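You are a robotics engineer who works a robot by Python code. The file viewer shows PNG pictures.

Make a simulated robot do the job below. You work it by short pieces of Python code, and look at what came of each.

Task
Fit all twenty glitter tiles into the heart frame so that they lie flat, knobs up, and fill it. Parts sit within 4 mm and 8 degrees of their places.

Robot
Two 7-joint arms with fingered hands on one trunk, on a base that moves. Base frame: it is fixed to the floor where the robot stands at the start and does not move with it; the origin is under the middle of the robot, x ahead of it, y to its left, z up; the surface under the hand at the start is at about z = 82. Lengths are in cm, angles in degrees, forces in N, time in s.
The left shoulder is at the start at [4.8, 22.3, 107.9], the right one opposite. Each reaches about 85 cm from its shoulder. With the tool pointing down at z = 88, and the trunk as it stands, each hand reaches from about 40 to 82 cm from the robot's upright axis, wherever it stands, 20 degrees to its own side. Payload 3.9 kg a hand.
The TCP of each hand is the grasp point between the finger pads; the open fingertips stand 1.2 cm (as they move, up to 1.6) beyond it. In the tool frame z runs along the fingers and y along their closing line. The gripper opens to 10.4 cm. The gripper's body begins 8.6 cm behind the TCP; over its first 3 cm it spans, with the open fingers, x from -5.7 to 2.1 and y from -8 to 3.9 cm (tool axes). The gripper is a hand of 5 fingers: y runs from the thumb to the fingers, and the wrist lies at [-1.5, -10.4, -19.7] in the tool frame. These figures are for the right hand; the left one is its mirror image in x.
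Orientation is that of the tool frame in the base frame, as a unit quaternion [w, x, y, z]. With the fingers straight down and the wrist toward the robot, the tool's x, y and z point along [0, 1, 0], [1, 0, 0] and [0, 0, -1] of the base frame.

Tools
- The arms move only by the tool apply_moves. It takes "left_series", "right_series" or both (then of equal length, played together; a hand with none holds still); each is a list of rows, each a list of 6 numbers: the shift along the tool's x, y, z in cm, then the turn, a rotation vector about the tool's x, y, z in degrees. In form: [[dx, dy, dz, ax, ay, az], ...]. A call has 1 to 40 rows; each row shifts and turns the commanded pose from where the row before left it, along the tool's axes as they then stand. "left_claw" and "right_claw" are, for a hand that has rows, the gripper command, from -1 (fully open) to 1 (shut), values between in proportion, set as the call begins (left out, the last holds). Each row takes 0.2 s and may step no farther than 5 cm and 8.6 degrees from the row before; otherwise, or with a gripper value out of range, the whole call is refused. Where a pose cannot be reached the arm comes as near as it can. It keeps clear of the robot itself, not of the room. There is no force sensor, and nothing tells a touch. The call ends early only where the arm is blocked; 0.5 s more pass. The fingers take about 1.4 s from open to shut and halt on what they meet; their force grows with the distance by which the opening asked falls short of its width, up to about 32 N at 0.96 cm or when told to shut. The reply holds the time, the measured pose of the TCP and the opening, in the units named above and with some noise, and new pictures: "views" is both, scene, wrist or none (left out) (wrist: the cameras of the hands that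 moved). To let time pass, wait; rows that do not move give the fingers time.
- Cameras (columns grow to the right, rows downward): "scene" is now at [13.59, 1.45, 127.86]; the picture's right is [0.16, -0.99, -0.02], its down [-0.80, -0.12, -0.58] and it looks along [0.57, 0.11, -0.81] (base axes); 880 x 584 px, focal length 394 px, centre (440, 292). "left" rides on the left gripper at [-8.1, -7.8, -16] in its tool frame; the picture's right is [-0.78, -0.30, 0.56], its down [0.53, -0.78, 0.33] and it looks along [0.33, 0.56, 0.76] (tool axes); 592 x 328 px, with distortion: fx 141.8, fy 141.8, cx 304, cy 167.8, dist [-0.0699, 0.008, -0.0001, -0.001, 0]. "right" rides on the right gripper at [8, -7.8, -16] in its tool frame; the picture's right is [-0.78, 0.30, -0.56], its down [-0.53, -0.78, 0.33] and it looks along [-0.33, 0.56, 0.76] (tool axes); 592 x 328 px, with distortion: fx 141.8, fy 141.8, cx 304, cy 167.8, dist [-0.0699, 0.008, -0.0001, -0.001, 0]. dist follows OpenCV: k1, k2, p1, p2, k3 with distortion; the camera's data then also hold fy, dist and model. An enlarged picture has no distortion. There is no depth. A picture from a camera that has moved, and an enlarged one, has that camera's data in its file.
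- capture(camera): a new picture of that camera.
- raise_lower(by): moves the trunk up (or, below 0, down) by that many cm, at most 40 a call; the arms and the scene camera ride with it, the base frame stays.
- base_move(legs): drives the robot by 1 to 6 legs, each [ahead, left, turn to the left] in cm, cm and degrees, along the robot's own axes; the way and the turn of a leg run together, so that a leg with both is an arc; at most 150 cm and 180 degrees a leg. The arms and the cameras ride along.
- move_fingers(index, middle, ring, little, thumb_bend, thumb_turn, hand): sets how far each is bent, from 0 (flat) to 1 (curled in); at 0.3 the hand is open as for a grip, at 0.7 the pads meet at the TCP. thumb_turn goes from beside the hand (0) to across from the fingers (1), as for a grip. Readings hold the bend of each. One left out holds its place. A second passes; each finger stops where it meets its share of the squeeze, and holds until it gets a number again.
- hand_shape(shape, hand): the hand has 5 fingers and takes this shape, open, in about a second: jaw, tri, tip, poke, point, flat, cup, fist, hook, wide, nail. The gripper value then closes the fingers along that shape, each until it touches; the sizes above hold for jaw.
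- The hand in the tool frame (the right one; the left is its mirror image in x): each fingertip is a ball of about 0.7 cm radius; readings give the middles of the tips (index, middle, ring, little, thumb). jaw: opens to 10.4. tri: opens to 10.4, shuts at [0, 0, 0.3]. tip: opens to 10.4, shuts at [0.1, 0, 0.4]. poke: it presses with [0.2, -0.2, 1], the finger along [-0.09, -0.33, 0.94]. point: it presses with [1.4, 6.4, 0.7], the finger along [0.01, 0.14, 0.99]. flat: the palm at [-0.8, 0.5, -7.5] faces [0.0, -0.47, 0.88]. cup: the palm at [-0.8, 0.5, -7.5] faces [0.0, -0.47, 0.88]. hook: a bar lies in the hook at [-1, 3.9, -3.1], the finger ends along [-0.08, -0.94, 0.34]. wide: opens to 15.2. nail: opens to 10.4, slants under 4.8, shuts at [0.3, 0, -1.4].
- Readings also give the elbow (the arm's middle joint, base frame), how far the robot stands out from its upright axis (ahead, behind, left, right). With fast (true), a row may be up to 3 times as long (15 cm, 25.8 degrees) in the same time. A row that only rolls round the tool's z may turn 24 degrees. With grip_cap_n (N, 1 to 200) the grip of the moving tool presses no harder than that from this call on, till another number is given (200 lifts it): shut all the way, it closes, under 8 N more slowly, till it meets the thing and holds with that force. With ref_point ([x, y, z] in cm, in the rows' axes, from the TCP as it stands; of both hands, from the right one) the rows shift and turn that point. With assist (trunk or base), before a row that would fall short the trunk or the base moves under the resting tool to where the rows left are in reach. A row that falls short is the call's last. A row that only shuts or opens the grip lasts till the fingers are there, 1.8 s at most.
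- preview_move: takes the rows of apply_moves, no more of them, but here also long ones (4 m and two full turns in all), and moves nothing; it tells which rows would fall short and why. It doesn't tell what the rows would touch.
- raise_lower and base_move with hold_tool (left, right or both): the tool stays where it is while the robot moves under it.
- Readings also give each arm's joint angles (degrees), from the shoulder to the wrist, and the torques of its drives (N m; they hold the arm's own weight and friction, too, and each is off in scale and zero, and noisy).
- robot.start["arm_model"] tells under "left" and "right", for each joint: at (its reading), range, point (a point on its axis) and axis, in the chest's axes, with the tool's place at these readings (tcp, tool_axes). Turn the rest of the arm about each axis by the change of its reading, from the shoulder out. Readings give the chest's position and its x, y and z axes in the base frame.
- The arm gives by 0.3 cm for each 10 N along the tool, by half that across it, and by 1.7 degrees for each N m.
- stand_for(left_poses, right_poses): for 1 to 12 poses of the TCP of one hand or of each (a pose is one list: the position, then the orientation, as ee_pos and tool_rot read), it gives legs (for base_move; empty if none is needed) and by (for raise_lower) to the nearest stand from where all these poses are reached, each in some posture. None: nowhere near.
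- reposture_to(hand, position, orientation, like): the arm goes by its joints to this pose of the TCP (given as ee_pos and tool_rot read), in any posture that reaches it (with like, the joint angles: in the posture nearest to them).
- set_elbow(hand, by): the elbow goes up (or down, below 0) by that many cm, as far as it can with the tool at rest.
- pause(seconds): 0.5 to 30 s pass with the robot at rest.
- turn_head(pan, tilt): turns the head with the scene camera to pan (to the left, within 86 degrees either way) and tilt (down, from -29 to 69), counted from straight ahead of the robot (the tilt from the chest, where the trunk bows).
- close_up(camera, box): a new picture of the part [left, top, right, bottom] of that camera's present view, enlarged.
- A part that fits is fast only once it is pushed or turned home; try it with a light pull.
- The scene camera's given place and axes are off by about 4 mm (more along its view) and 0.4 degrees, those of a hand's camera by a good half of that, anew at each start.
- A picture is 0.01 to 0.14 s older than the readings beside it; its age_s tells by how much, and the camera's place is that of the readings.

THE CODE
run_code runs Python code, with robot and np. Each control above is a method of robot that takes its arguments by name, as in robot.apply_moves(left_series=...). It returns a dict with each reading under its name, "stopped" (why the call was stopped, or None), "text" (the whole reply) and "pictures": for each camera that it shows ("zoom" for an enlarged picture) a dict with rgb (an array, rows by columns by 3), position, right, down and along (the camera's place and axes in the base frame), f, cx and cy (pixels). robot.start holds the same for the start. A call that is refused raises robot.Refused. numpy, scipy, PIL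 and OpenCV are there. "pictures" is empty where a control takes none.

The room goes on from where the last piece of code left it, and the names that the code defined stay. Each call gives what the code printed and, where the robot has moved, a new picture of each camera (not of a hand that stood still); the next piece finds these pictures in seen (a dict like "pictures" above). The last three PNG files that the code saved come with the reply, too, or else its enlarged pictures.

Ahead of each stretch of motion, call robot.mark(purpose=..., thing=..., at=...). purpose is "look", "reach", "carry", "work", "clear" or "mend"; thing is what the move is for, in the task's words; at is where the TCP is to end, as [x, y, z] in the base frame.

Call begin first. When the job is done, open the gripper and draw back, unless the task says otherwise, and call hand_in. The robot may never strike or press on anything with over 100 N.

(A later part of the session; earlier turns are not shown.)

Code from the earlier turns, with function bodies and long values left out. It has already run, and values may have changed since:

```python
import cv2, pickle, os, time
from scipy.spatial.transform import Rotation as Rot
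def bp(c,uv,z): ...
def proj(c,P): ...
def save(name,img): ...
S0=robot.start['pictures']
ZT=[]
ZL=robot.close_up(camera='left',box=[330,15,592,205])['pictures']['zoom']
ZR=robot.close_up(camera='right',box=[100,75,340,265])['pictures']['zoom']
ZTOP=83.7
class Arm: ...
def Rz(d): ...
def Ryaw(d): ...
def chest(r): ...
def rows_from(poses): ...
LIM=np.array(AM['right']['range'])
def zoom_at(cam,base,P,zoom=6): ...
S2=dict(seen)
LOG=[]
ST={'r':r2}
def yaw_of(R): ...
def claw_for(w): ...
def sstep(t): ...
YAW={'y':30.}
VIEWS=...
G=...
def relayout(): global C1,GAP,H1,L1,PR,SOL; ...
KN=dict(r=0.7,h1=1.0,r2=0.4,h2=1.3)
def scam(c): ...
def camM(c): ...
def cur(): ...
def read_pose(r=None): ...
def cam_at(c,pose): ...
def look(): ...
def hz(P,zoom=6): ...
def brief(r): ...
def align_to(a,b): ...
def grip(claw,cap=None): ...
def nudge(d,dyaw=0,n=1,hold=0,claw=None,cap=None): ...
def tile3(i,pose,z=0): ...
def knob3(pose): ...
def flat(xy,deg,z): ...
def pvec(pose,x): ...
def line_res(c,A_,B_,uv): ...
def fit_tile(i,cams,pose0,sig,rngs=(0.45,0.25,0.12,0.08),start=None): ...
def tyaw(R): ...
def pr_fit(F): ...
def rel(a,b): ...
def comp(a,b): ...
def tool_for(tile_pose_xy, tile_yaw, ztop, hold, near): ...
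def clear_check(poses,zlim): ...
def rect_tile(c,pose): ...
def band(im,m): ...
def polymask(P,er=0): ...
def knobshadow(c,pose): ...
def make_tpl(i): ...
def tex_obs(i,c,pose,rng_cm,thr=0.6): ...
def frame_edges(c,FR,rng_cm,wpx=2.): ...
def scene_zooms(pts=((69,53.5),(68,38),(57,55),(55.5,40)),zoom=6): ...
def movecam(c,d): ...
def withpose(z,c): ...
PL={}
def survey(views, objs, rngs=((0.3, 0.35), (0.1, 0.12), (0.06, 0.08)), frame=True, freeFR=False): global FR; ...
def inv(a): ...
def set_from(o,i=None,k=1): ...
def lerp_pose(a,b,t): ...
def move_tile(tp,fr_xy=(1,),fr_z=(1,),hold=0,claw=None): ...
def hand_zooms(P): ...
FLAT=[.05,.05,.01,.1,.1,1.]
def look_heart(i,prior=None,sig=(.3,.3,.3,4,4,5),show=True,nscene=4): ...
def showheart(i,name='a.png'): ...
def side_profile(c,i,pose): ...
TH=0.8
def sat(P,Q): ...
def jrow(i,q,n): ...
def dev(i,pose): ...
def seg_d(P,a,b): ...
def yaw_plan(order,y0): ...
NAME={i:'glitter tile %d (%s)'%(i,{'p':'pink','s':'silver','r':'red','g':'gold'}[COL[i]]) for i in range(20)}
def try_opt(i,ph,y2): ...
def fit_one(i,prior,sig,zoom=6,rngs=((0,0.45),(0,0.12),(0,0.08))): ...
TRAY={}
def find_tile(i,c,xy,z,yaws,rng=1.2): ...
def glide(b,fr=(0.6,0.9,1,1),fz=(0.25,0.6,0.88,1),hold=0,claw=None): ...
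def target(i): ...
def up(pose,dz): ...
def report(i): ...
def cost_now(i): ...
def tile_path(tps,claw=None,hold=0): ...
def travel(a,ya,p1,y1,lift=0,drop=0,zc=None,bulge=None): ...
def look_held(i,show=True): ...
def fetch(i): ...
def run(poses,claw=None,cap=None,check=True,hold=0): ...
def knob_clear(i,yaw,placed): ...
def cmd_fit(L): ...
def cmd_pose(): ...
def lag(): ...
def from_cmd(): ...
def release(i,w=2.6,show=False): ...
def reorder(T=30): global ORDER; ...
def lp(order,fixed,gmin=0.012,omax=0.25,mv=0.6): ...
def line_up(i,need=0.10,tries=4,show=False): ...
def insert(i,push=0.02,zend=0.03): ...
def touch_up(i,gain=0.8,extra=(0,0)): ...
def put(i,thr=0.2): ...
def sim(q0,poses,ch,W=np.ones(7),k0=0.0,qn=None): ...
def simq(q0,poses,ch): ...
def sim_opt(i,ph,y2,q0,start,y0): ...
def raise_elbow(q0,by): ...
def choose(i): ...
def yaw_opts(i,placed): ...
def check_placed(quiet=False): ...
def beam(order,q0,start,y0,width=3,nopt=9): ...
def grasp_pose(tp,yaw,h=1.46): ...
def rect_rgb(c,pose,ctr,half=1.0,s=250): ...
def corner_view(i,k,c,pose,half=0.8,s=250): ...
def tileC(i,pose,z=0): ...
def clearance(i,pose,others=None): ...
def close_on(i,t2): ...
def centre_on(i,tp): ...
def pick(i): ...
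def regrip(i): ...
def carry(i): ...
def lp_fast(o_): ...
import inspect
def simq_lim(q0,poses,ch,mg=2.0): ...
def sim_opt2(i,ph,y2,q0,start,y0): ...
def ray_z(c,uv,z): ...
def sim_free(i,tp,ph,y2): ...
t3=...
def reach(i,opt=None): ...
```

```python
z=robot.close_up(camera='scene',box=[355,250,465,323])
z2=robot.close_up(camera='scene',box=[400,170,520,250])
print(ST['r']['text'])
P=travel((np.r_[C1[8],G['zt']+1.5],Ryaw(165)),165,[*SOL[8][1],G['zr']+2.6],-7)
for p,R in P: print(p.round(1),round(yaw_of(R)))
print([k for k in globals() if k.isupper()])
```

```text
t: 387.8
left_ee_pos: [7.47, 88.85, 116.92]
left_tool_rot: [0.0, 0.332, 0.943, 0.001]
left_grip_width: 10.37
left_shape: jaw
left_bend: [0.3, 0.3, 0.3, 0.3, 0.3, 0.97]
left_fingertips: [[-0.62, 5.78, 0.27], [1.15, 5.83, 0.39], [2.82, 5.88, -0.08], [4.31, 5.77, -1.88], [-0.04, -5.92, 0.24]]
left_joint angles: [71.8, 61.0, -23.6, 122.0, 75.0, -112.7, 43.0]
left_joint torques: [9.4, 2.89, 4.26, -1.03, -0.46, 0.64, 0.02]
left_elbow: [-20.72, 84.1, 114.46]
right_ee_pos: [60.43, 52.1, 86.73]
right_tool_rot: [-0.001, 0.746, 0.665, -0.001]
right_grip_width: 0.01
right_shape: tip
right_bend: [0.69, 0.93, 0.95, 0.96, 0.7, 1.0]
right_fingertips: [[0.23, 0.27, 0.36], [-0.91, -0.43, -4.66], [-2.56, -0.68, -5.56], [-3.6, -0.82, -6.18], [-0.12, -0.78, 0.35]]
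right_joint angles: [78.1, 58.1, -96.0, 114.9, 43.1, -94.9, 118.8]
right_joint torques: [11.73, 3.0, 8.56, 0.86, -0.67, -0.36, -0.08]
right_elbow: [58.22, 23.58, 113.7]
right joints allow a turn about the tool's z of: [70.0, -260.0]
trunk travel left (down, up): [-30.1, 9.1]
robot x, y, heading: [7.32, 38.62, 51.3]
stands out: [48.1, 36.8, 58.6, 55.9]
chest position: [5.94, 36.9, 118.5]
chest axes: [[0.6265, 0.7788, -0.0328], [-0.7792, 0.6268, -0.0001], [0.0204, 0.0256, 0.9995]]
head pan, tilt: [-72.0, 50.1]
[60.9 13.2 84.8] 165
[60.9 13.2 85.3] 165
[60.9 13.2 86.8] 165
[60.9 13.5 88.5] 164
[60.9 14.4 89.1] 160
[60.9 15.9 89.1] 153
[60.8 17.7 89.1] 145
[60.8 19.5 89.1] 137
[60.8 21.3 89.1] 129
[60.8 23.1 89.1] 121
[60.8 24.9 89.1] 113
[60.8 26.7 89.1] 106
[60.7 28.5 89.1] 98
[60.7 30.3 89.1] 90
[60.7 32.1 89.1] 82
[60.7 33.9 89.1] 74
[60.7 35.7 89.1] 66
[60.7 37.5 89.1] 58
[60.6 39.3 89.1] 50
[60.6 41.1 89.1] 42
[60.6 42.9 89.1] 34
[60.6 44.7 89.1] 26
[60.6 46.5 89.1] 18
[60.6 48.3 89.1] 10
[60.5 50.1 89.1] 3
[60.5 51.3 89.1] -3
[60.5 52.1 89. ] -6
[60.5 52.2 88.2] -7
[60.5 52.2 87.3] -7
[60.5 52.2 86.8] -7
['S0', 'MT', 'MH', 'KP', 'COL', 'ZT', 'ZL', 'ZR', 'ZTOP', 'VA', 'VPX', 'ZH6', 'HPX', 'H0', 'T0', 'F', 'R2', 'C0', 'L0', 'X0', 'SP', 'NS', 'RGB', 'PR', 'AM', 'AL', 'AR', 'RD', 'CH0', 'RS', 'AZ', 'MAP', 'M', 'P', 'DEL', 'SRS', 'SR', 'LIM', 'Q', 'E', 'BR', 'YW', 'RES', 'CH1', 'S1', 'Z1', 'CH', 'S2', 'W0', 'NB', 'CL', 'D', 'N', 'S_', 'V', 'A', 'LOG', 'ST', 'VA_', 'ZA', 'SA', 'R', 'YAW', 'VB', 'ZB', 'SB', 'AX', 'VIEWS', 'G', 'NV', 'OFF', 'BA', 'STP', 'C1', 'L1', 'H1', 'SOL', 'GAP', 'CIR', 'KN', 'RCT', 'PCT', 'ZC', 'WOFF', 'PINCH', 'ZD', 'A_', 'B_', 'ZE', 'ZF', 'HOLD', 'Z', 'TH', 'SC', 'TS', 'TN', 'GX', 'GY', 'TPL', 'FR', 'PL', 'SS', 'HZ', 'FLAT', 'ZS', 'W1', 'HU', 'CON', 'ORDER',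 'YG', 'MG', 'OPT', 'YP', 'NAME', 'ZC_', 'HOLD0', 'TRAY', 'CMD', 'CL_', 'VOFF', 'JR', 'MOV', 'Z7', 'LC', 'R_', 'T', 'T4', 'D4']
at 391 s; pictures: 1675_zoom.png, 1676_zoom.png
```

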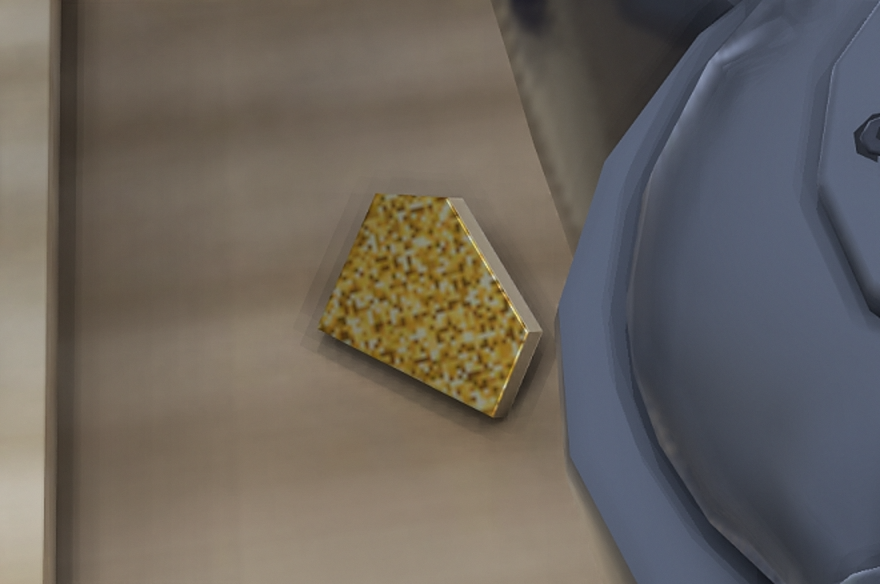

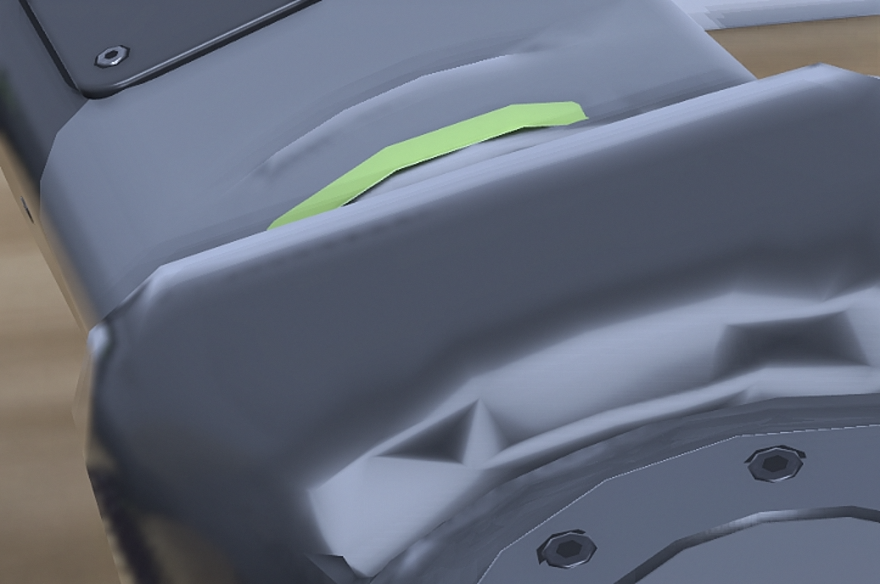

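```python
print(type(VIEWS),len(VIEWS))
def desc(v,d=0):
    if isinstance(v,dict): return {k:desc(x,d+1) for k,x in v.items()} if d<2 else list(v)
    if isinstance(v,(list,tuple)): return [desc(x,d+1) for x in v[:3]]
    if isinstance(v,np.ndarray): return v.shape if v.size>6 else v.round(1).tolist()
    return str(v)[:30]
print(desc(VIEWS))
print(ZT,ZL,ZR,ZTOP)
for n in ['S0','S1','S2','VA','VA_','VB','SA','SB','Z7','W0']: print(n,str(desc(globals()[n]))[:400])
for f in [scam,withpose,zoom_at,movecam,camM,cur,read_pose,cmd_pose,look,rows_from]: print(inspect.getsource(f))
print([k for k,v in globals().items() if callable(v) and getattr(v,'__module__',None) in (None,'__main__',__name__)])
```

```text
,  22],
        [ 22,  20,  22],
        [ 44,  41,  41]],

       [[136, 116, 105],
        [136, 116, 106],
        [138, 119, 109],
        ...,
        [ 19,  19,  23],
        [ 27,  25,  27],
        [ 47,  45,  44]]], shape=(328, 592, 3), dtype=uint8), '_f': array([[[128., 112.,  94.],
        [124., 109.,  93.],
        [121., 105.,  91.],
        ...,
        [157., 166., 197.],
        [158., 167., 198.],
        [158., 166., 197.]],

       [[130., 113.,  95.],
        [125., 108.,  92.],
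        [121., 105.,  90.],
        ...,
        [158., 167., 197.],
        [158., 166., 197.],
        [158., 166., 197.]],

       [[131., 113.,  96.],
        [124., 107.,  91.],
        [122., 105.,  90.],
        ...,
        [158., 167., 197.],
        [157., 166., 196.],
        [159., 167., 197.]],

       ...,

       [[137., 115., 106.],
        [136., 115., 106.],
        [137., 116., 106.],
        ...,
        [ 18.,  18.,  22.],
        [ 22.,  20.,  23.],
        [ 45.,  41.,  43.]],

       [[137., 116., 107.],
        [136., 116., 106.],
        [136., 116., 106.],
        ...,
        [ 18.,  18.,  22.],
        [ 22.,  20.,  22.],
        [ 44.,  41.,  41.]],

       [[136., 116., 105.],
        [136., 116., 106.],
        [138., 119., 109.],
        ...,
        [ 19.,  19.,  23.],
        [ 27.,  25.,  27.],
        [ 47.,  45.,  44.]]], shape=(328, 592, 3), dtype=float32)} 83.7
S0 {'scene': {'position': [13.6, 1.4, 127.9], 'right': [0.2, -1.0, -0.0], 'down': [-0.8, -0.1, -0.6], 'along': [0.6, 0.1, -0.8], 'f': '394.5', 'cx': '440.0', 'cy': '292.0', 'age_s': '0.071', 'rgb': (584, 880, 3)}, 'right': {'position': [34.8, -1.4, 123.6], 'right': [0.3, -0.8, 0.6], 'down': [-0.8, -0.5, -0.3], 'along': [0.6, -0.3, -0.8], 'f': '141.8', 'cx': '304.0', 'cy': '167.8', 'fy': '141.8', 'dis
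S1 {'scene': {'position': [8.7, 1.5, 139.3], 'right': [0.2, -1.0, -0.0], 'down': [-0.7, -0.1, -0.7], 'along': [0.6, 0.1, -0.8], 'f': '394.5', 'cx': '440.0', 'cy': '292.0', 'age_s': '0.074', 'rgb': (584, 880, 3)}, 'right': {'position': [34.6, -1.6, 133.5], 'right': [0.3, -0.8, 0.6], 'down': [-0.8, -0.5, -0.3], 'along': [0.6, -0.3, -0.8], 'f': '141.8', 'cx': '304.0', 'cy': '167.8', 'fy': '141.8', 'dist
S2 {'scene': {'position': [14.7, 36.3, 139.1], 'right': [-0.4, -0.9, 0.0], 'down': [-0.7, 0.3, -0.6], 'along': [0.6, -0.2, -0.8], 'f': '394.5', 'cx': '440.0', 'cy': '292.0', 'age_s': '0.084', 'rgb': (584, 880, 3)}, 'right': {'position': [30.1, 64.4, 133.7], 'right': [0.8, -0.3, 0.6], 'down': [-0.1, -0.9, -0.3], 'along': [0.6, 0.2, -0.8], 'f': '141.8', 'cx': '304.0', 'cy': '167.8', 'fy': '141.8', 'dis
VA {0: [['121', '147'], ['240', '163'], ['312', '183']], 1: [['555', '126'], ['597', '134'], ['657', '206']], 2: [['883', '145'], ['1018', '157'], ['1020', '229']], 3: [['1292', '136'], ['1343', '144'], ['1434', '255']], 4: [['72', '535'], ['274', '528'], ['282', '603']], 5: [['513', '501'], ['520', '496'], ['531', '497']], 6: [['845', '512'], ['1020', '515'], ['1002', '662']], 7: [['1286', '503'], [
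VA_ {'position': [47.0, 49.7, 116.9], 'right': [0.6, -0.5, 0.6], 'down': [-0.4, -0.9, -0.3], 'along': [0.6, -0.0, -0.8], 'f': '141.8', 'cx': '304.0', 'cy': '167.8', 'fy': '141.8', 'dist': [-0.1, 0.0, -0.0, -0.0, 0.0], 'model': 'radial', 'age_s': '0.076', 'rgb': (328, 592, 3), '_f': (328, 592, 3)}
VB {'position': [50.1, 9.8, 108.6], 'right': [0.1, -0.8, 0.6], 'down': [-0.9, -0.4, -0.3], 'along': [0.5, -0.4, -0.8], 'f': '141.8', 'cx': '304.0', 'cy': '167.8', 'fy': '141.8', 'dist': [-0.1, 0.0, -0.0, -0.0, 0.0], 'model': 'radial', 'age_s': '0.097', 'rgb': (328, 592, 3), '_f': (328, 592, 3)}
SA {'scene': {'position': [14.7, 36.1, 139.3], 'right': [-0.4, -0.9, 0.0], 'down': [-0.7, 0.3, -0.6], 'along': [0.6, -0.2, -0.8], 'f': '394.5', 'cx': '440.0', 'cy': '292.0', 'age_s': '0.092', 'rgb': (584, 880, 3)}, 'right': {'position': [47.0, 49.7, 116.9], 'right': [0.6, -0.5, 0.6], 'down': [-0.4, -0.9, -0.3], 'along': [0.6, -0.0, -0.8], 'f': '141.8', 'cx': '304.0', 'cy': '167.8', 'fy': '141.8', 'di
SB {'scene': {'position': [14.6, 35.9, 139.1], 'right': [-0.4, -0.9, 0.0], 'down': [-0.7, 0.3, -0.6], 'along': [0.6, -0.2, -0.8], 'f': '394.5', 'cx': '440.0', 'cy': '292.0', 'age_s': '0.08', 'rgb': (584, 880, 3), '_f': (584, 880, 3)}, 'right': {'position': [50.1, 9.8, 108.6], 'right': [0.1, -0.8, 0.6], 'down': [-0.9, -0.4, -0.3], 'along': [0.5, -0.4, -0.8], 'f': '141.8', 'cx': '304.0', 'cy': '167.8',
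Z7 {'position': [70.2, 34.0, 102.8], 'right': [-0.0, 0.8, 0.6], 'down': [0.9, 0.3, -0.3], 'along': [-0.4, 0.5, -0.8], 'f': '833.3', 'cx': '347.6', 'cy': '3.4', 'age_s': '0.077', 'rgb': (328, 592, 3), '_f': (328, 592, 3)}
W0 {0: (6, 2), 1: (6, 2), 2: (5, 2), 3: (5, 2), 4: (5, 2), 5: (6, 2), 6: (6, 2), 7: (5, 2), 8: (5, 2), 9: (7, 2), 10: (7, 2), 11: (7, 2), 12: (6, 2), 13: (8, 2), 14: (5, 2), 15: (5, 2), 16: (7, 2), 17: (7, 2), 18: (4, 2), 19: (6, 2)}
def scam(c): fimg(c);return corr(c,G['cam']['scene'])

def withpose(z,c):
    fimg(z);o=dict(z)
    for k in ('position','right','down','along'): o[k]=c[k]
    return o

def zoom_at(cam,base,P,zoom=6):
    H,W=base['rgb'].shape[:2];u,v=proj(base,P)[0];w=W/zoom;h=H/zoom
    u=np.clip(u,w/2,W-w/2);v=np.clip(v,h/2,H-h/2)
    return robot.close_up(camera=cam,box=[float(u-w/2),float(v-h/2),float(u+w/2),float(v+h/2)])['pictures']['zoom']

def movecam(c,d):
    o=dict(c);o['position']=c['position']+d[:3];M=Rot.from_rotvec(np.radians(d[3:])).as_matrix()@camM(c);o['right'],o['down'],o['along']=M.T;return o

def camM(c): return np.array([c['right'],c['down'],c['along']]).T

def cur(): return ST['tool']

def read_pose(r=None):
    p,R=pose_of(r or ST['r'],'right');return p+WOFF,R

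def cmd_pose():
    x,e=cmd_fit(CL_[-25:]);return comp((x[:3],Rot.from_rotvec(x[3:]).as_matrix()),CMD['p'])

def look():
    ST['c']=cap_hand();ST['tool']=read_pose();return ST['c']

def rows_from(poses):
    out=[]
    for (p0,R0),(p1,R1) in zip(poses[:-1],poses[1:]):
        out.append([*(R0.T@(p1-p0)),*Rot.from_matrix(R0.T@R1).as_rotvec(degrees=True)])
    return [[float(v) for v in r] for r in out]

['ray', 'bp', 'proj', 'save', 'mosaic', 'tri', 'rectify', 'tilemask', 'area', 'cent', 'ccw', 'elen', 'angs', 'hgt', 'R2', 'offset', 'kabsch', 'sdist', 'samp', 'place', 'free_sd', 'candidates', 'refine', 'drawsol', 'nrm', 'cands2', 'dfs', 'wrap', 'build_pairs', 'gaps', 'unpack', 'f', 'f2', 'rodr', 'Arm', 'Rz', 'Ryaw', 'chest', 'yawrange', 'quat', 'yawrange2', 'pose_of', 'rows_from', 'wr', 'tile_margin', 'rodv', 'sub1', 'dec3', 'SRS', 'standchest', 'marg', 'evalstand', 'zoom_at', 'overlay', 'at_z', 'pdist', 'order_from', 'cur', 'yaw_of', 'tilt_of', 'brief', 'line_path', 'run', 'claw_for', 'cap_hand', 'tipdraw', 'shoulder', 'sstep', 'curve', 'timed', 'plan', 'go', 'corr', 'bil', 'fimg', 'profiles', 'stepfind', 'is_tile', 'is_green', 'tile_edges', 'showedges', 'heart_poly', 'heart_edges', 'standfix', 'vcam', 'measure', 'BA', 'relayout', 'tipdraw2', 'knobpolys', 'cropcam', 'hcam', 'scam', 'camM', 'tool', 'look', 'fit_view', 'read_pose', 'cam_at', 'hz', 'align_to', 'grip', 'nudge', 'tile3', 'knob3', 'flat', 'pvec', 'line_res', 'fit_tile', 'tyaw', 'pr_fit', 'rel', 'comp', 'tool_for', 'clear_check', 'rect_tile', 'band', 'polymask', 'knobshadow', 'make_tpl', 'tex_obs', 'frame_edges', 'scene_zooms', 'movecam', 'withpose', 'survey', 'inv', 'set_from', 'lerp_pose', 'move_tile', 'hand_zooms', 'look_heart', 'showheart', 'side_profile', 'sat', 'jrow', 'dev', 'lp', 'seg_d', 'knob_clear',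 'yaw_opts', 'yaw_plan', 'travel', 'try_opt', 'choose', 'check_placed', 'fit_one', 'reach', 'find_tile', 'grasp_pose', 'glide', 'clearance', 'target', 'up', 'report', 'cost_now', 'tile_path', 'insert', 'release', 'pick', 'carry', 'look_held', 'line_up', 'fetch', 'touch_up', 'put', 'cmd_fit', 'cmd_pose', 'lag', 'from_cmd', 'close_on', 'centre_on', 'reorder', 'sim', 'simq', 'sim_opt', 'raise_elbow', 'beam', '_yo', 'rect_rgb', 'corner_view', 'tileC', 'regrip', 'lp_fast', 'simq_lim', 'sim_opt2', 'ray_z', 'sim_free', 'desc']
at 391 s; pictures: none, as the robot has not moved
```

```python
from PIL import Image
def crop(c,P,r=30,s=10):
    u,v=proj(c,P)[0];u0,v0=int(u-r),int(v-r*0.75);im=Image.fromarray(c['rgb']).crop((u0,v0,u0+2*r,v0+int(1.5*r))).resize((2*r*s,int(1.5*r)*s),Image.BICUBIC);print(u0,v0);return np.array(im)
ims=[crop(scam(S0['scene']),[81,13,83.5]),crop(scam(S2['scene']),[81,13,83.5]),crop(scam(S0['scene']),[39,23,83.5]),crop(scam(S2['scene']),[39,23,83.5])]
Image.fromarray(np.vstack([np.hstack(ims[:2]),np.hstack(ims[2:])])).save('b.png')
Image.fromarray(S2['scene']['rgb']).save('c.png')
```

```text
412 111
394 181
287 286
423 359
at 391 s; pictures: b.png, c.png
```

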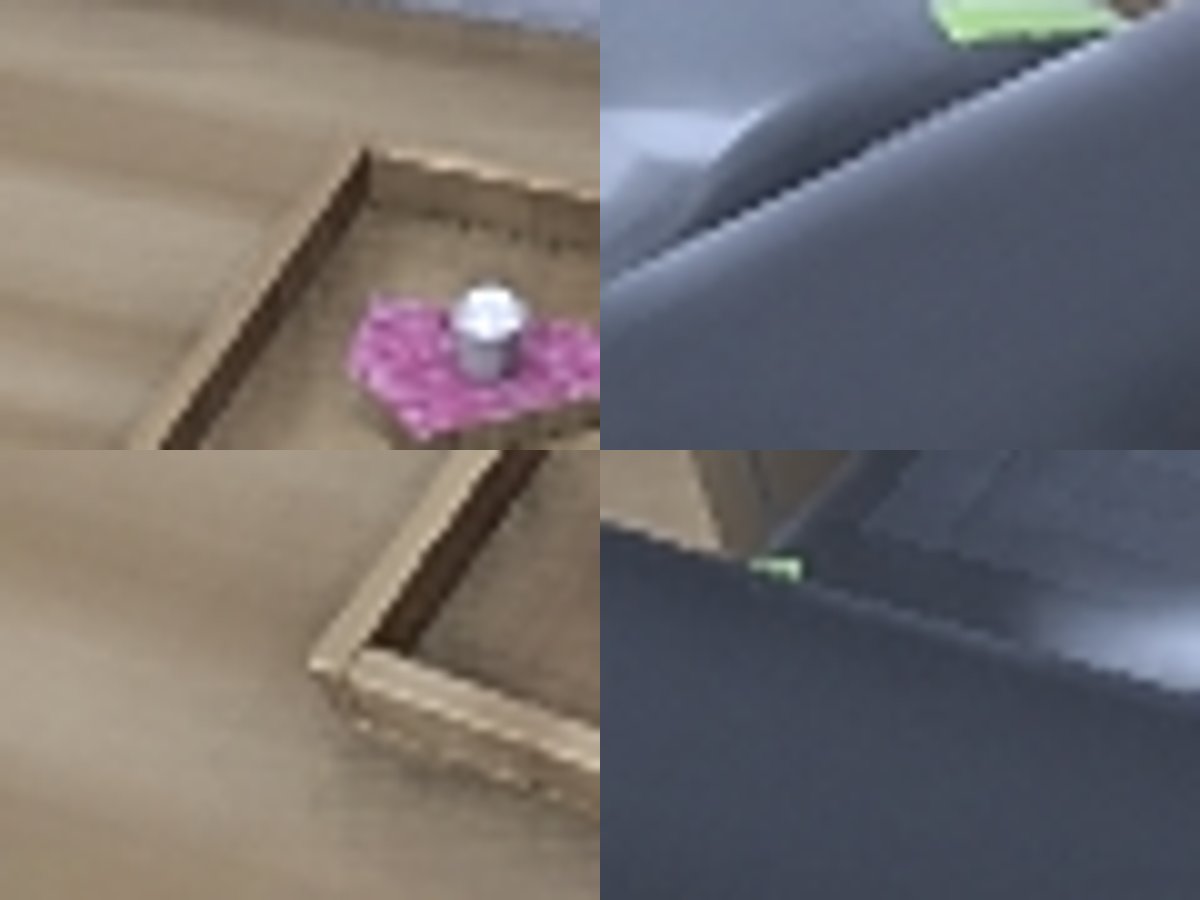

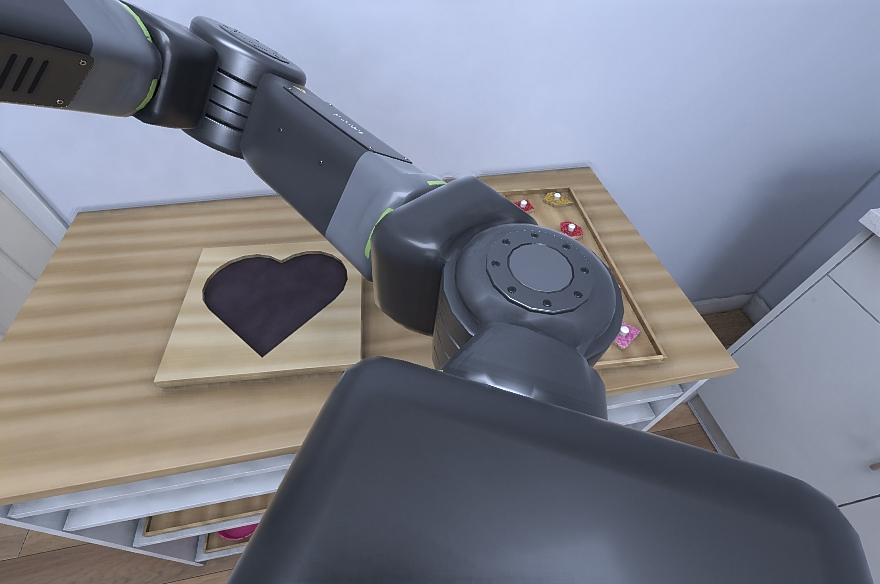

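```python
for e in LOG:
    r=e[1]
    t=np.array(r['right_fingertips']);print(r['t'],'w',r['right_grip_width'],'bend',r['right_bend'],'gap %.2f'%(t[0][1]-t[4][1]),'z %.2f'%e[2][0][2],'yaw %.0f'%yaw_of(e[2][1]),[k for k in r if not k.startswith(('left','right')) and k not in ('t','stopped','text','pictures','trunk travel left (down, up)','robot x, y, heading','stands out','chest position','chest axes','head pan, tilt')])
print(robot.start['text'][:3000])
print(KN)
```

```text
Traceback (most recent call last):
  File "code116", line 3, in <module>
    t=np.array(r['right_fingertips']);print(r['t'],'w',r['right_grip_width'],'bend',r['right_bend'],'gap %.2f'%(t[0][1]-t[4][1]),'z %.2f'%e[2][0][2],'yaw %.0f'%yaw_of(e[2][1]),[k for k in r if not k.startswith(('left','right')) and k not in ('t','stopped','text','pictures','trunk travel left (down, up)','robot x, y, heading','stands out','chest position','chest axes','head pan, tilt')])
                                                                                                                                          ~^^^
IndexError: tuple index out of range
at 391 s; pictures: none, as the robot has not moved
```

```python
for e in LOG:
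    r=e[1]
    t=np.array(r['right_fingertips']);print(r['t'],'w',r['right_grip_width'],'bend',r['right_bend'],'gap %.2f'%(t[0][1]-t[4][1]),'z %.2f'%r['right_ee_pos'][2],'mid',t[1])
print(KN)
print([k for k in robot.start if k!='pictures'])
print([x for x in dir(robot) if not x.startswith('_')])
```

```text
12.8 w 2.69 bend [0.59, 0.93, 0.95, 0.96, 0.6, 1.0] gap 4.28 z 100.89 mid [-0.91 -0.32 -4.71]
17.1 w 2.69 bend [0.59, 0.93, 0.95, 0.96, 0.6, 1.0] gap 4.28 z 92.80 mid [-0.91 -0.32 -4.71]
18.7 w 2.69 bend [0.59, 0.93, 0.95, 0.96, 0.6, 1.0] gap 4.28 z 86.44 mid [-0.91 -0.32 -4.71]
20.1 w 2.76 bend [0.59, 0.93, 0.95, 0.96, 0.6, 1.0] gap 4.15 z 84.62 mid [-0.91 -0.32 -4.71]
21.0 w 1.49 bend [0.63, 0.93, 0.95, 0.96, 0.64, 1.0] gap 3.23 z 84.63 mid [-0.91 -0.32 -4.71]
22.0 w 1.04 bend [0.67, 0.96, 0.98, 0.99, 0.66, 1.0] gap 2.42 z 84.67 mid [-0.88 -0.43 -5.17]
23.4 w 1.08 bend [0.66, 1.0, 1.0, 1.0, 0.66, 1.0] gap 2.21 z 88.06 mid [-0.75 -0.12 -5.93]
27.5 w 1.04 bend [0.66, 1.0, 1.0, 1.0, 0.66, 1.0] gap 2.22 z 86.60 mid [-0.75 -0.12 -5.93]
28.8 w 1.02 bend [0.66, 1.0, 1.0, 1.0, 0.67, 1.0] gap 2.22 z 85.64 mid [-0.75 -0.12 -5.93]
29.5 w 1.02 bend [0.66, 1.0, 1.0, 1.0, 0.67, 1.0] gap 2.22 z 85.55 mid [-0.75 -0.12 -5.93]
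30.0 w 1.02 bend [0.66, 1.0, 1.0, 1.0, 0.67, 1.0] gap 2.22 z 85.61 mid [-0.75 -0.12 -5.93]
30.8 w 0.96 bend [0.66, 1.0, 1.0, 1.0, 0.67, 1.0] gap 2.22 z 85.52 mid [-0.75 -0.12 -5.93]
32.4 w 2.2 bend [0.62, 0.94, 0.96, 0.97, 0.62, 1.0] gap 3.24 z 85.52 mid [-0.85 -0.34 -4.89]
36.9 w 1.8 bend [0.62, 0.93, 0.95, 0.96, 0.63, 1.0] gap 3.31 z 86.35 mid [-0.84 -0.43 -4.68]
42.4 w 2.43 bend [0.59, 0.93, 0.95, 0.96, 0.61, 1.0] gap 4.18 z 87.98 mid [-0.84 -0.43 -4.68]
43.6 w 2.43 bend [0.59, 0.93, 0.95, 0.96, 0.61, 1.0] gap 4.18 z 86.26 mid [-0.84 -0.43 -4.68]
45.2 w 0.89 bend [0.66, 0.97, 0.98, 1.0, 0.66, 1.0] gap 2.38 z 86.28 mid [-0.8  -0.33 -5.31]
46.8 w 0.88 bend [0.66, 1.0, 1.0, 1.0, 0.66, 1.0] gap 2.38 z 86.81 mid [-0.81 -0.19 -5.92]
48.0 w 0.88 bend [0.66, 1.0, 1.0, 1.0, 0.66, 1.0] gap 2.38 z 85.58 mid [-0.81 -0.19 -5.92]
49.8 w 2.81 bend [0.6, 0.94, 0.95, 0.97, 0.6, 1.0] gap 4.13 z 85.63 mid [-0.82 -0.36 -4.86]
51.3 w 2.44 bend [0.59, 0.93, 0.95, 0.96, 0.6, 1.0] gap 4.20 z 88.08 mid [-0.82 -0.36 -4.86]
56.6 w 2.44 bend [0.59, 0.93, 0.95, 0.96, 0.6, 1.0] gap 4.20 z 86.27 mid [-0.82 -0.36 -4.86]
57.7 w 2.44 bend [0.59, 0.93, 0.95, 0.96, 0.6, 1.0] gap 4.20 z 84.77 mid [-0.82 -0.36 -4.86]
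58.3 w 2.44 bend [0.59, 0.93, 0.95, 0.96, 0.6, 1.0] gap 4.20 z 84.73 mid [-0.82 -0.36 -4.86]
59.8 w 0.69 bend [0.67, 0.97, 0.98, 1.0, 0.65, 1.0] gap 2.28 z 84.73 mid [-0.91 -0.24 -5.33]
63.6 w 0.69 bend [0.65, 0.99, 1.0, 1.0, 0.65, 1.0] gap 2.44 z 86.86 mid [-0.92 -0.35 -5.47]
64.4 w 0.69 bend [0.65, 0.99, 1.0, 1.0, 0.65, 1.0] gap 2.44 z 86.50 mid [-0.92 -0.35 -5.47]
66.1 w 0.69 bend [0.66, 0.99, 1.0, 1.0, 0.65, 1.0] gap 2.44 z 85.66 mid [-0.92 -0.35 -5.47]
67.8 w 2.74 bend [0.59, 0.94, 0.96, 0.97, 0.59, 1.0] gap 4.43 z 85.67 mid [-0.8  -0.47 -4.84]
69.3 w 2.56 bend [0.59, 0.93, 0.95, 0.96, 0.6, 1.0] gap 4.16 z 88.08 mid [-0.8  -0.43 -4.68]
73.0 w 2.52 bend [0.59, 0.93, 0.95, 0.96, 0.6, 1.0] gap 4.16 z 86.65 mid [-0.8  -0.43 -4.68]
74.1 w 2.52 bend [0.6, 0.93, 0.95, 0.96, 0.6, 1.0] gap 4.16 z 84.73 mid [-0.8  -0.43 -4.68]
74.7 w 2.52 bend [0.59, 0.93, 0.95, 0.96, 0.6, 1.0] gap 4.16 z 84.68 mid [-0.8  -0.43 -4.68]
76.3 w 0.91 bend [0.66, 0.97, 0.99, 1.0, 0.66, 1.0] gap 2.35 z 84.70 mid [-0.89 -0.41 -5.27]
81.1 w 0.85 bend [0.66, 1.0, 1.0, 1.0, 0.67, 1.0] gap 2.35 z 87.00 mid [-0.81 -0.28 -5.84]
85.2 w 2.54 bend [0.59, 0.93, 0.96, 0.97, 0.6, 1.0] gap 3.97 z 85.64 mid [-0.9  -0.42 -4.61]
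94.7 w 0.96 bend [0.67, 0.97, 0.99, 1.0, 0.66, 1.0] gap 2.39 z 84.73 mid [-0.91 -0.35 -5.27]
103.6 w 3.3 bend [0.57, 0.94, 0.96, 0.97, 0.6, 1.0] gap 4.52 z 85.45 mid [-0.77 -0.41 -4.83]
113.1 w 1.4 bend [0.67, 0.97, 0.99, 1.0, 0.66, 1.0] gap 2.29 z 84.60 mid [-0.77 -0.36 -5.27]
116.2 w 1.04 bend [0.67, 0.95, 0.97, 0.98, 0.65, 1.0] gap 2.37 z 84.77 mid [-0.85 -0.41 -5.06]
135.9 w 0.99 bend [0.67, 0.97, 0.99, 1.0, 0.65, 1.0] gap 2.51 z 84.80 mid [-1.   -0.41 -5.34]
154.8 w 1.22 bend [0.67, 0.95, 0.97, 0.98, 0.65, 1.0] gap 2.32 z 84.68 mid [-0.87 -0.39 -5.02]
175.0 w 0.87 bend [0.66, 0.96, 0.99, 0.99, 0.66, 1.0] gap 2.26 z 84.78 mid [-0.91 -0.37 -5.25]
194.5 w 0.78 bend [0.66, 0.94, 0.97, 0.97, 0.66, 1.0] gap 2.31 z 84.62 mid [-0.93 -0.32 -4.99]
218.5 w 0.93 bend [0.66, 0.97, 0.99, 0.99, 0.67, 1.0] gap 2.37 z 84.78 mid [-0.78 -0.27 -5.27]
242.6 w 0.95 bend [0.67, 0.96, 0.99, 1.0, 0.66, 1.0] gap 2.29 z 84.63 mid [-0.84 -0.37 -5.19]
263.4 w 0.79 bend [0.67, 0.97, 0.99, 1.0, 0.64, 1.0] gap 2.54 z 84.88 mid [-0.71 -0.42 -5.27]
289.0 w 0.0 bend [0.64, 0.96, 0.99, 1.0, 0.68, 1.0] gap 2.30 z 84.87 mid [-0.92 -0.29 -5.18]
292.1 w 1.21 bend [0.66, 0.95, 0.97, 0.98, 0.64, 1.0] gap 2.34 z 84.63 mid [-0.94 -0.39 -5.  ]
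309.5 w 0.86 bend [0.67, 0.93, 0.95, 0.96, 0.63, 1.0] gap 2.52 z 84.66 mid [-0.96 -0.41 -4.73]
329.2 w 0.44 bend [0.66, 0.93, 0.95, 0.96, 0.66, 1.0] gap 2.60 z 84.75 mid [-0.82 -0.43 -4.72]
332.5 w 0.64 bend [0.65, 0.93, 0.95, 0.96, 0.67, 1.0] gap 2.63 z 84.68 mid [-0.82 -0.43 -4.72]
351.1 w 0.93 bend [0.67, 0.94, 0.97, 0.98, 0.64, 1.0] gap 2.47 z 84.61 mid [-0.87 -0.33 -4.97]
364.5 w 1.22 bend [0.67, 0.96, 0.98, 1.0, 0.65, 1.0] gap 2.39 z 84.12 mid [-0.77 -0.28 -5.18]
380.9 w 1.26 bend [0.66, 0.94, 0.96, 0.97, 0.65, 1.0] gap 2.47 z 84.71 mid [-1.03 -0.39 -4.88]
{'r': 0.7, 'h1': 1.0, 'r2': 0.4, 'h2': 1.3}
['stopped', 'text', 't', 'left_ee_pos', 'left_tool_rot', 'left_grip_width', 'left_shape', 'left_bend', 'left_fingertips', 'left_joint angles', 'left_joint torques', 'left_elbow', 'right_ee_pos', 'right_tool_rot', 'right_grip_width', 'right_shape', 'right_bend', 'right_fingertips', 'right_joint angles', 'right_joint torques', 'right_elbow', 'trunk travel left (down, up)', 'robot x, y, heading', 'stands out', 'chest position', 'chest axes', 'head pan, tilt', 'arm_model']
['Refused', 'start']
at 391 s; pictures: none, as the robot has not moved
```

```python
from scipy.optimize import least_squares
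SC=robot.capture(camera='scene')['pictures']['scene'];SS=scene_zooms();vs=dict(c=scam(SS[0]),ims=SS,sig=[.15]*3+[.1]*3)
o=survey([vs],{j:(PL[j],FLAT) for j in PL});print({j:(o['d'][j][[0,1,5]].round(2).tolist(),o['st'].get((0,j))) for j in PL})
cs=o['cams'][0]
Z=robot.close_up(camera='scene',box=[355,250,465,323])['pictures']['zoom'];cz=withpose(Z,cs)
ZTAB=81.95
bot={4:(378,195),0:(447,198),1:(527,333),2:(494,415),3:(320,327)};top={0:(462,198),1:(541,332),2:(503,416)}
def pose6(x): return x[:3],Rot.from_rotvec(x[3:]).as_matrix()
def rs(x):
    P=pose6(x);B=tile3(8,P,-TH);T_=tile3(8,P,0);K=np.vstack(knob3(P))
    e=[(proj(cz,B[k])[0]-uv)/2 for k,uv in bot.items()]+[(proj(cz,T_[k])[0]-uv)/2 for k,uv in top.items()]
    return np.r_[np.concatenate(e),(T_[[2,3],2]-ZTAB)/0.05,(K[:,2].min()-ZTAB)/0.1]
best=None
for a in range(0,360,45):
    R0=Rz(a)@Rot.from_rotvec(np.radians(133)*np.r_[(L1[8][3]-L1[8][2])/np.linalg.norm(L1[8][3]-L1[8][2]),0]).as_matrix()
    s=least_squares(rs,np.r_[60,23,83.2,Rot.from_matrix(R0).as_rotvec()])
    if best is None or s.cost<best.cost:best=s
U8=pose6(best.x);print(best.cost,best.fun.round(1));print(U8[0],'normal',U8[1][:,2]);print(tile3(8,U8),tile3(8,U8,-TH))
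ob=survey([dict(c=cs,ims=[Z],sig=[1e-4]*6,frame=False)],{8:((U8[0]-TH*U8[1][:,2],U8[1]),[.3,.3,.05,3,3,3])});print(ob['st'],ob['d'][8],ob['sd'][8])
im=Z['rgb'].copy()
for P in [tile3(8,U8),tile3(8,U8,-TH)]+knob3(U8): cv2.polylines(im,[(proj(cz,P)*16).astype(np.int32)],True,(255,0,0),1,cv2.LINE_AA,4)
save('b.png',im)
c0=scam(S0['scene']);print('rim', bp(c0,[[449,126]],83.9),bp(c0,[[449,131.5]],82.53),bp(c0,[[318,307.3],[324,305.5]],83.9),bp(c0,[[328,305.8]],82.53))
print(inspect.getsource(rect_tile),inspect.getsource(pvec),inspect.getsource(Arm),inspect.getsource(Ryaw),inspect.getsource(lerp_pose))
```

```text
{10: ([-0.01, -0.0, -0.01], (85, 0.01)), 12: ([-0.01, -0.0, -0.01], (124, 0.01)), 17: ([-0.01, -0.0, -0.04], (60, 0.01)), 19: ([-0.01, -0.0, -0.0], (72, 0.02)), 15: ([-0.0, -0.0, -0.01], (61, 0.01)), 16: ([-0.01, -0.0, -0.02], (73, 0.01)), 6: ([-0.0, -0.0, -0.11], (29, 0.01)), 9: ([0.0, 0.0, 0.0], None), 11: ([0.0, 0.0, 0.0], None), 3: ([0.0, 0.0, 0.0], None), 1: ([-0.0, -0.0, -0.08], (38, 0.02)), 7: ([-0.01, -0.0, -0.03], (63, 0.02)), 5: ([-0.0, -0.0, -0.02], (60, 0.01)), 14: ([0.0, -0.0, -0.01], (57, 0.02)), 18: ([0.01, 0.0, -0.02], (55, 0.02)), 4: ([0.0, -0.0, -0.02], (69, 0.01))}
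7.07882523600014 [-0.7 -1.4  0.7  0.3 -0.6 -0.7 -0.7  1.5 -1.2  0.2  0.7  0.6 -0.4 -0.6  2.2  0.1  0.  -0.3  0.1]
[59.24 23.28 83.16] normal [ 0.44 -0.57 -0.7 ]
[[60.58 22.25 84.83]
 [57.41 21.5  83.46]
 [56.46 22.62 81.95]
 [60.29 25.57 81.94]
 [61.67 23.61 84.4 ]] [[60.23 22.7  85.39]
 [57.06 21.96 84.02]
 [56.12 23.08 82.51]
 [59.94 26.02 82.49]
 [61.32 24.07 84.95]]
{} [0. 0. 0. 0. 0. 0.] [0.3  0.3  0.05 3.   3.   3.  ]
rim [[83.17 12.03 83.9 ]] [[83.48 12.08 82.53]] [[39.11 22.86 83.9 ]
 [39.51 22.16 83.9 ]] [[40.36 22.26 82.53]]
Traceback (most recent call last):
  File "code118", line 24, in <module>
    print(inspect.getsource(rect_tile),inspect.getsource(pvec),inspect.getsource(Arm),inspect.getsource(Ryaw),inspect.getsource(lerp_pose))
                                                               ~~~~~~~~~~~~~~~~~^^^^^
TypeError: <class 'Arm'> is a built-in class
at 396 s; pictures: b.png
```

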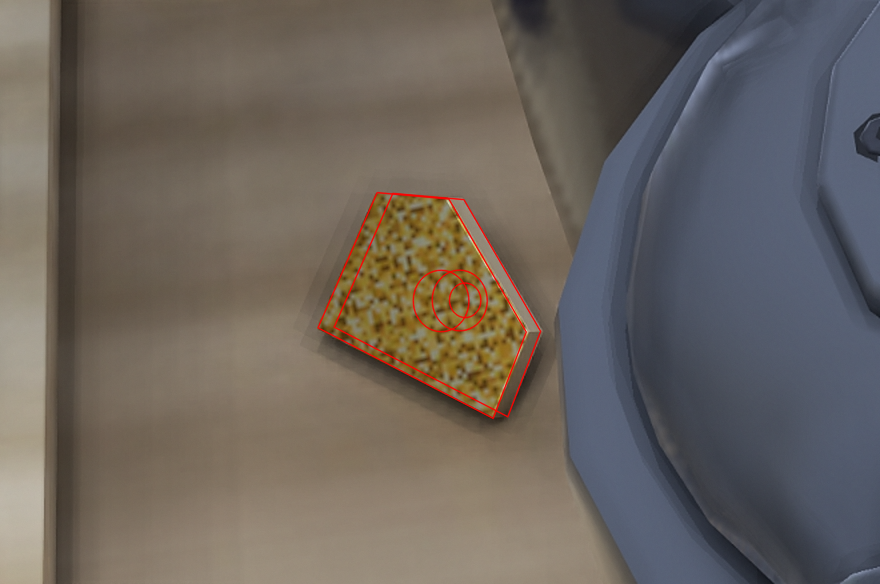

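```python
def Rt(yaw,th): return Ryaw(yaw)@Rot.from_euler('y',-th,degrees=True).as_matrix()
print(Rt(217.6,46))
ed=(L1[8][3]-L1[8][2]);ed/=np.linalg.norm(ed);nn=np.array([-ed[1],ed[0]]);S8=1.4
def hit(a,b):
    sa,sb=(L1[8][a]-L1[8][2])@nn,(L1[8][b]-L1[8][2])@nn;return L1[8][a]+(L1[8][b]-L1[8][a])*(S8-sa)/(sb-sa)
pa,pb=hit(2,1),hit(3,4);print('width',np.linalg.norm(pa-pb));PM=np.r_[(pa+pb)/2,-TH/2]
M8=U8[0]+U8[1]@PM;print('pinch middle',M8)
def path(keys,step=8.0,vmax=4.5):
    # keys: (pos,yaw,theta); straight pieces in these coordinates
    out=[]
    for a,b in zip(keys[:-1],keys[1:]):
        n=int(np.ceil(max(np.linalg.norm(np.subtract(b[0],a[0]))/vmax,np.hypot(b[1]-a[1],b[2]-a[2])/step,1)))
        out+=[(np.add(a[0],np.subtract(b[0],a[0])*k/n),Rt(a[1]+(b[1]-a[1])*k/n,a[2]+(b[2]-a[2])*k/n)) for k in range(n)]
    return out+[(np.array(keys[-1][0],float),Rt(*keys[-1][1:]))]
q0=np.array(ST['r']['right_joint angles'],float);p0=cur()[0];y0=YAW['y']
for yw,t1,t2 in ((217.6,46,-37),(-142.4,46,-37),(37.6,-30,50)):
    A1=path([(p0,y0,0),(p0+[0,0,3.5],y0,0),(M8+[0,0,6],yw,t1),(M8,yw,t1)]);A2=path([(M8,yw,t1),(M8+[-1.2,1.6,0.5],yw,t2)])
    Q,E,ER=simq_lim(q0,A1+A2,chest(ST['r']))
    print(yw,'err %.2f'%ER.max(),'grasp',Q[len(A1)-2].round(),E[len(A1)-2].round(),'end',Q[-1].round(),E[-1].round(),'elbow min %.0f'%E[:,2].min(),len(A1),len(A2))
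    ps=A1[:-1:2]+A2[::2]
    print('   ',robot.preview_move(right_series=rows_from(ps))['text'].split('\n')[0][:400],len(A1[:-1:2]))
```

```text
[[ 0.42 -0.79 -0.44]
 [-0.55 -0.61  0.57]
 [-0.72  0.   -0.69]]
width 4.739805299114557
pinch middle [58.8  23.55 83.23]
217.6 err 4.12 grasp [ 145.  118. -145.   94.  107. -113. -170.] [ 44.   2. 106.] end [ 103.   63. -145.  106.   96.  -94. -115.] [ 58.  20. 120.] elbow min 106 33 12
    every row is in reach 16
-142.4 err 8.51 grasp [  82.   85. -122.   71.  136.  -99.  149.] [ 54.   9. 117.] end [-64. 145. -23.  91. 162. -56. 170.] [ 57.  33. 128.] elbow min 114 22 12
    right hand would fall short: row 13, 14, 15, 16 (row 13: joint 3, 7 at its end (1 is at the shoulder); short by 0.4 cm and 12.0 degrees; another posture of the arm reaches the last pose; with assist the robot looks for a place from which the rows are in reach) 11
37.6 err 0.00 grasp [ 24. 112. -92. 107.  52.  31.  65.] [ 48.   3. 128.] end [  85.   81. -145.  139.   -3. -103.   81.] [ 55.  11. 116.] elbow min 112 11 11
    every row is in reach 5
at 399 s; pictures: scene
```

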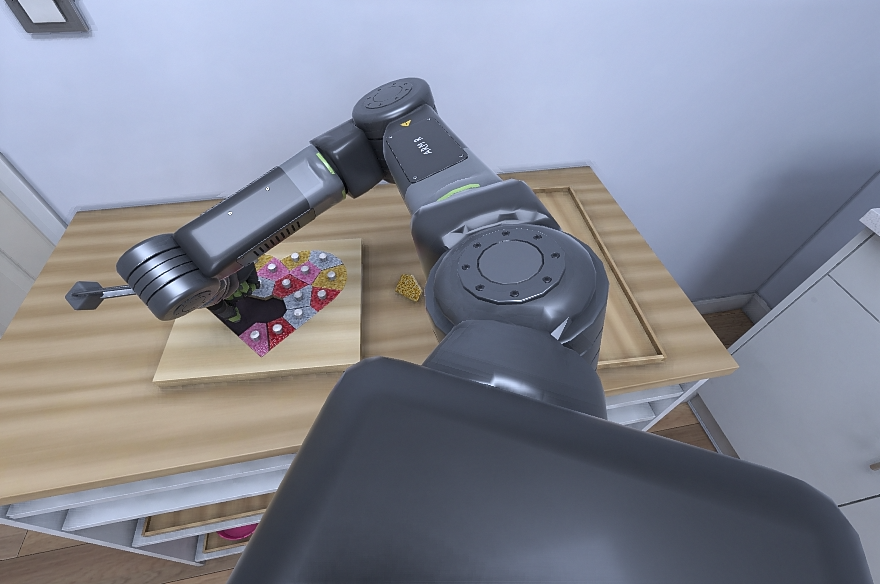

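```python
V8=tile3(8,U8);e2=V8[3]-V8[2];e2[2]=0;e2/=np.linalg.norm(e2);UU=np.array([e2[1],-e2[0],0]);ZZ=np.array([0,0,1.])
PIV=V8[2]+e2*((U8[0]-V8[2])@e2+0.5);PIV[2]=ZTAB;yU=np.degrees(np.arctan2(UU[1],UU[0]));print(PIV,UU,yU,[(round(float((v-PIV)@e2),2),round(float((v-PIV)@UU),2),round(float(v[2]-ZTAB),2)) for v in V8])
bI=np.array([0.15,4.0,0.45]);TI=28
Rx_=lambda t:Rot.from_euler('x',t,degrees=True).as_matrix()
RF=Ryaw(yU)@Rx_(TI)
def at_ball(u,h,lat=0,b=None): return PIV+u*UU+h*ZZ+lat*e2-RF@(bI if b is None else b),RF
def to_flip():
    A=PIV+4.5*UU+3.2*ZZ;ps=travel(cmd_pose(),YAW['y'],A-Ryaw(yU)@bI,yU);N=len(ps);out=[]
    for k,(p,R) in enumerate(ps):
        R2_=R@Rx_(TI*sstep(np.array((k-2)/(N-4.))));out.append((p+R@bI-R2_@bI,R2_))
    return out
ps=to_flip();rows=np.array(rows_from(ps));print(len(rows),np.linalg.norm(rows[:,:3],axis=1).round(1),np.linalg.norm(rows[:,3:],axis=1).round(1))
for p,R in ps: print((p+R@bI).round(1),end=' ')
arc=[(3.6,2.15),(3.0,1.5),(2.67,1.75),(2.2,2.4),(1.5,2.9),(0.7,3.2),(-0.3,3.35),(-1.2,3.4)]
Q,E,ER=simq_lim(q0,ps+[at_ball(*a) for a in arc],chest(ST['r']));print('\n',ER.max(),Q[len(ps)-2].round(),Q[-1].round(),E[:,2].min(),np.minimum(Q-LIM[:,0],LIM[:,1]-Q).min(0).round())
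print(robot.preview_move(right_series=rows_from(ps+[at_ball(*a) for a in arc]))['text'].split('\n')[0])
print({y:round(knob_clear(8,y,list(PL)),1) for y in range(-40,230,15)})
```

```text
[58.92 24.51 81.95] [ 0.61 -0.79  0.  ] -52.39572178946942 [(-0.07, 2.81, 2.88), (-3.03, 1.47, 1.51), (-3.1, -0.0, 0.0), (1.73, 0.0, -0.01), (1.63, 2.39, 2.45)]
14 [0.2 0.8 1.1 2.1 3.6 4.2 4.2 4.3 4.3 3.  1.8 1.1 1.4 0.7] [0.  0.  1.2 3.9 6.4 7.6 7.7 7.8 7.7 5.8 3.8 1.9 0.7 0. ]
[64.5 51.7 86.5] [64.5 51.7 86.7] [64.5 51.7 87.5] [64.5 51.  88.4] [64.3 48.7 88.7] [64.1 44.7 88.7] [63.7 40.1 88.7] [63.3 35.5 88.7] [62.8 30.9 88.7] [62.3 26.4 88.7] [62.  23.2 88.7] [61.7 21.4 88.4] [61.7 20.9 87.3] [61.7 20.9 85.9] [61.7 20.9 85.2] 
 4.369117113407995e-12 [ 78. 112. -99. 123.  74. -73. 118.] [ 79. 107. -99. 130.  72. -77. 130.] 113.74222956473173 [90. 34. 46. 14. 88. 17. 42.]
every row is in reach
{-40: 2.0, -25: 2.0, -10: np.float64(1.7), 5: np.float64(1.2), 20: np.float64(0.9), 35: np.float64(0.9), 50: np.float64(1.1), 65: np.float64(1.5), 80: 2.0, 95: 2.0, 110: 2.0, 125: 2.0, 140: 2.0, 155: 2.0, 170: np.float64(1.8), 185: np.float64(1.2), 200: np.float64(0.8), 215: np.float64(0.7)}
at 401 s; pictures: scene
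```

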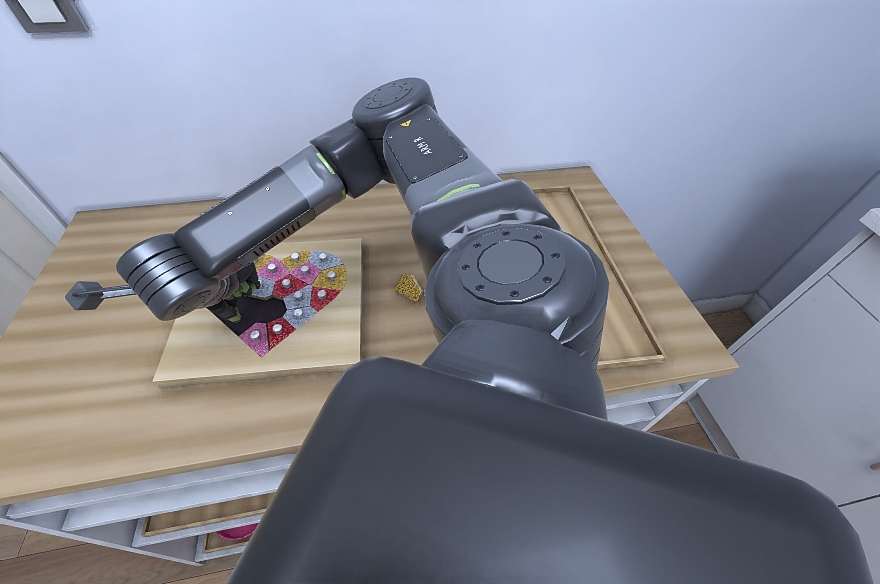

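```python
robot.mark(purpose='mend',thing=NAME[8],at=[*map(float,at_ball(-1.2,3.4)[0])])
r=run(to_flip(),claw=claw_for(6.5));YAW['y']=yU
bI=np.array(r['right_fingertips'][0]);p,R=cur();B=p+R@bI-PIV;print('tip',bI,'ball u,h,lat',B@UU,B[2],B@e2, r['right_fingertips'])
def show8(P,zoom=4,name='b.png'):
    Z=hz(P[0]+[0,0,0.5],zoom);c=cam_at(Z,read_pose());s=2;im=cv2.resize(Z['rgb'],None,fx=s,fy=s,interpolation=cv2.INTER_CUBIC)
    for X in [tile3(8,P),tile3(8,P,-TH)]+knob3(P): cv2.polylines(im,[((proj(c,X)*s-.5)*16).astype(np.int32)],True,(255,0,0),1,cv2.LINE_AA,4)
    p,R=cur();b=p+R@np.array(ST['r']['right_fingertips'][0]);uv=proj(c,b)[0]*s
    cv2.circle(im,tuple(int(a*16) for a in uv),int(0.7*c['f']*s/((b-c['position'])@c['along'])*16),(0,0,255),1,cv2.LINE_AA,4)
    save(name,im);return c
c8=show8(U8)
```

```text
t 406.1  p [59.39 23.5  87.31] yaw -52.5 miss [-0.13  0.01 -0.12] w 6.48 elb z 121 q [  80  111 -101  122   73  -73  118]
tip [0.01 3.87 0.36] ball u,h,lat 4.341507776509023 3.2295696559447293 -0.24642618152140172 [[0.01, 3.87, 0.36], [-0.91, -0.43, -4.66], [-2.54, -0.71, -5.5], [-3.72, -0.71, -6.12], [0.01, -4.09, 0.27]]
at 406 s; pictures: scene, right, b.png
```

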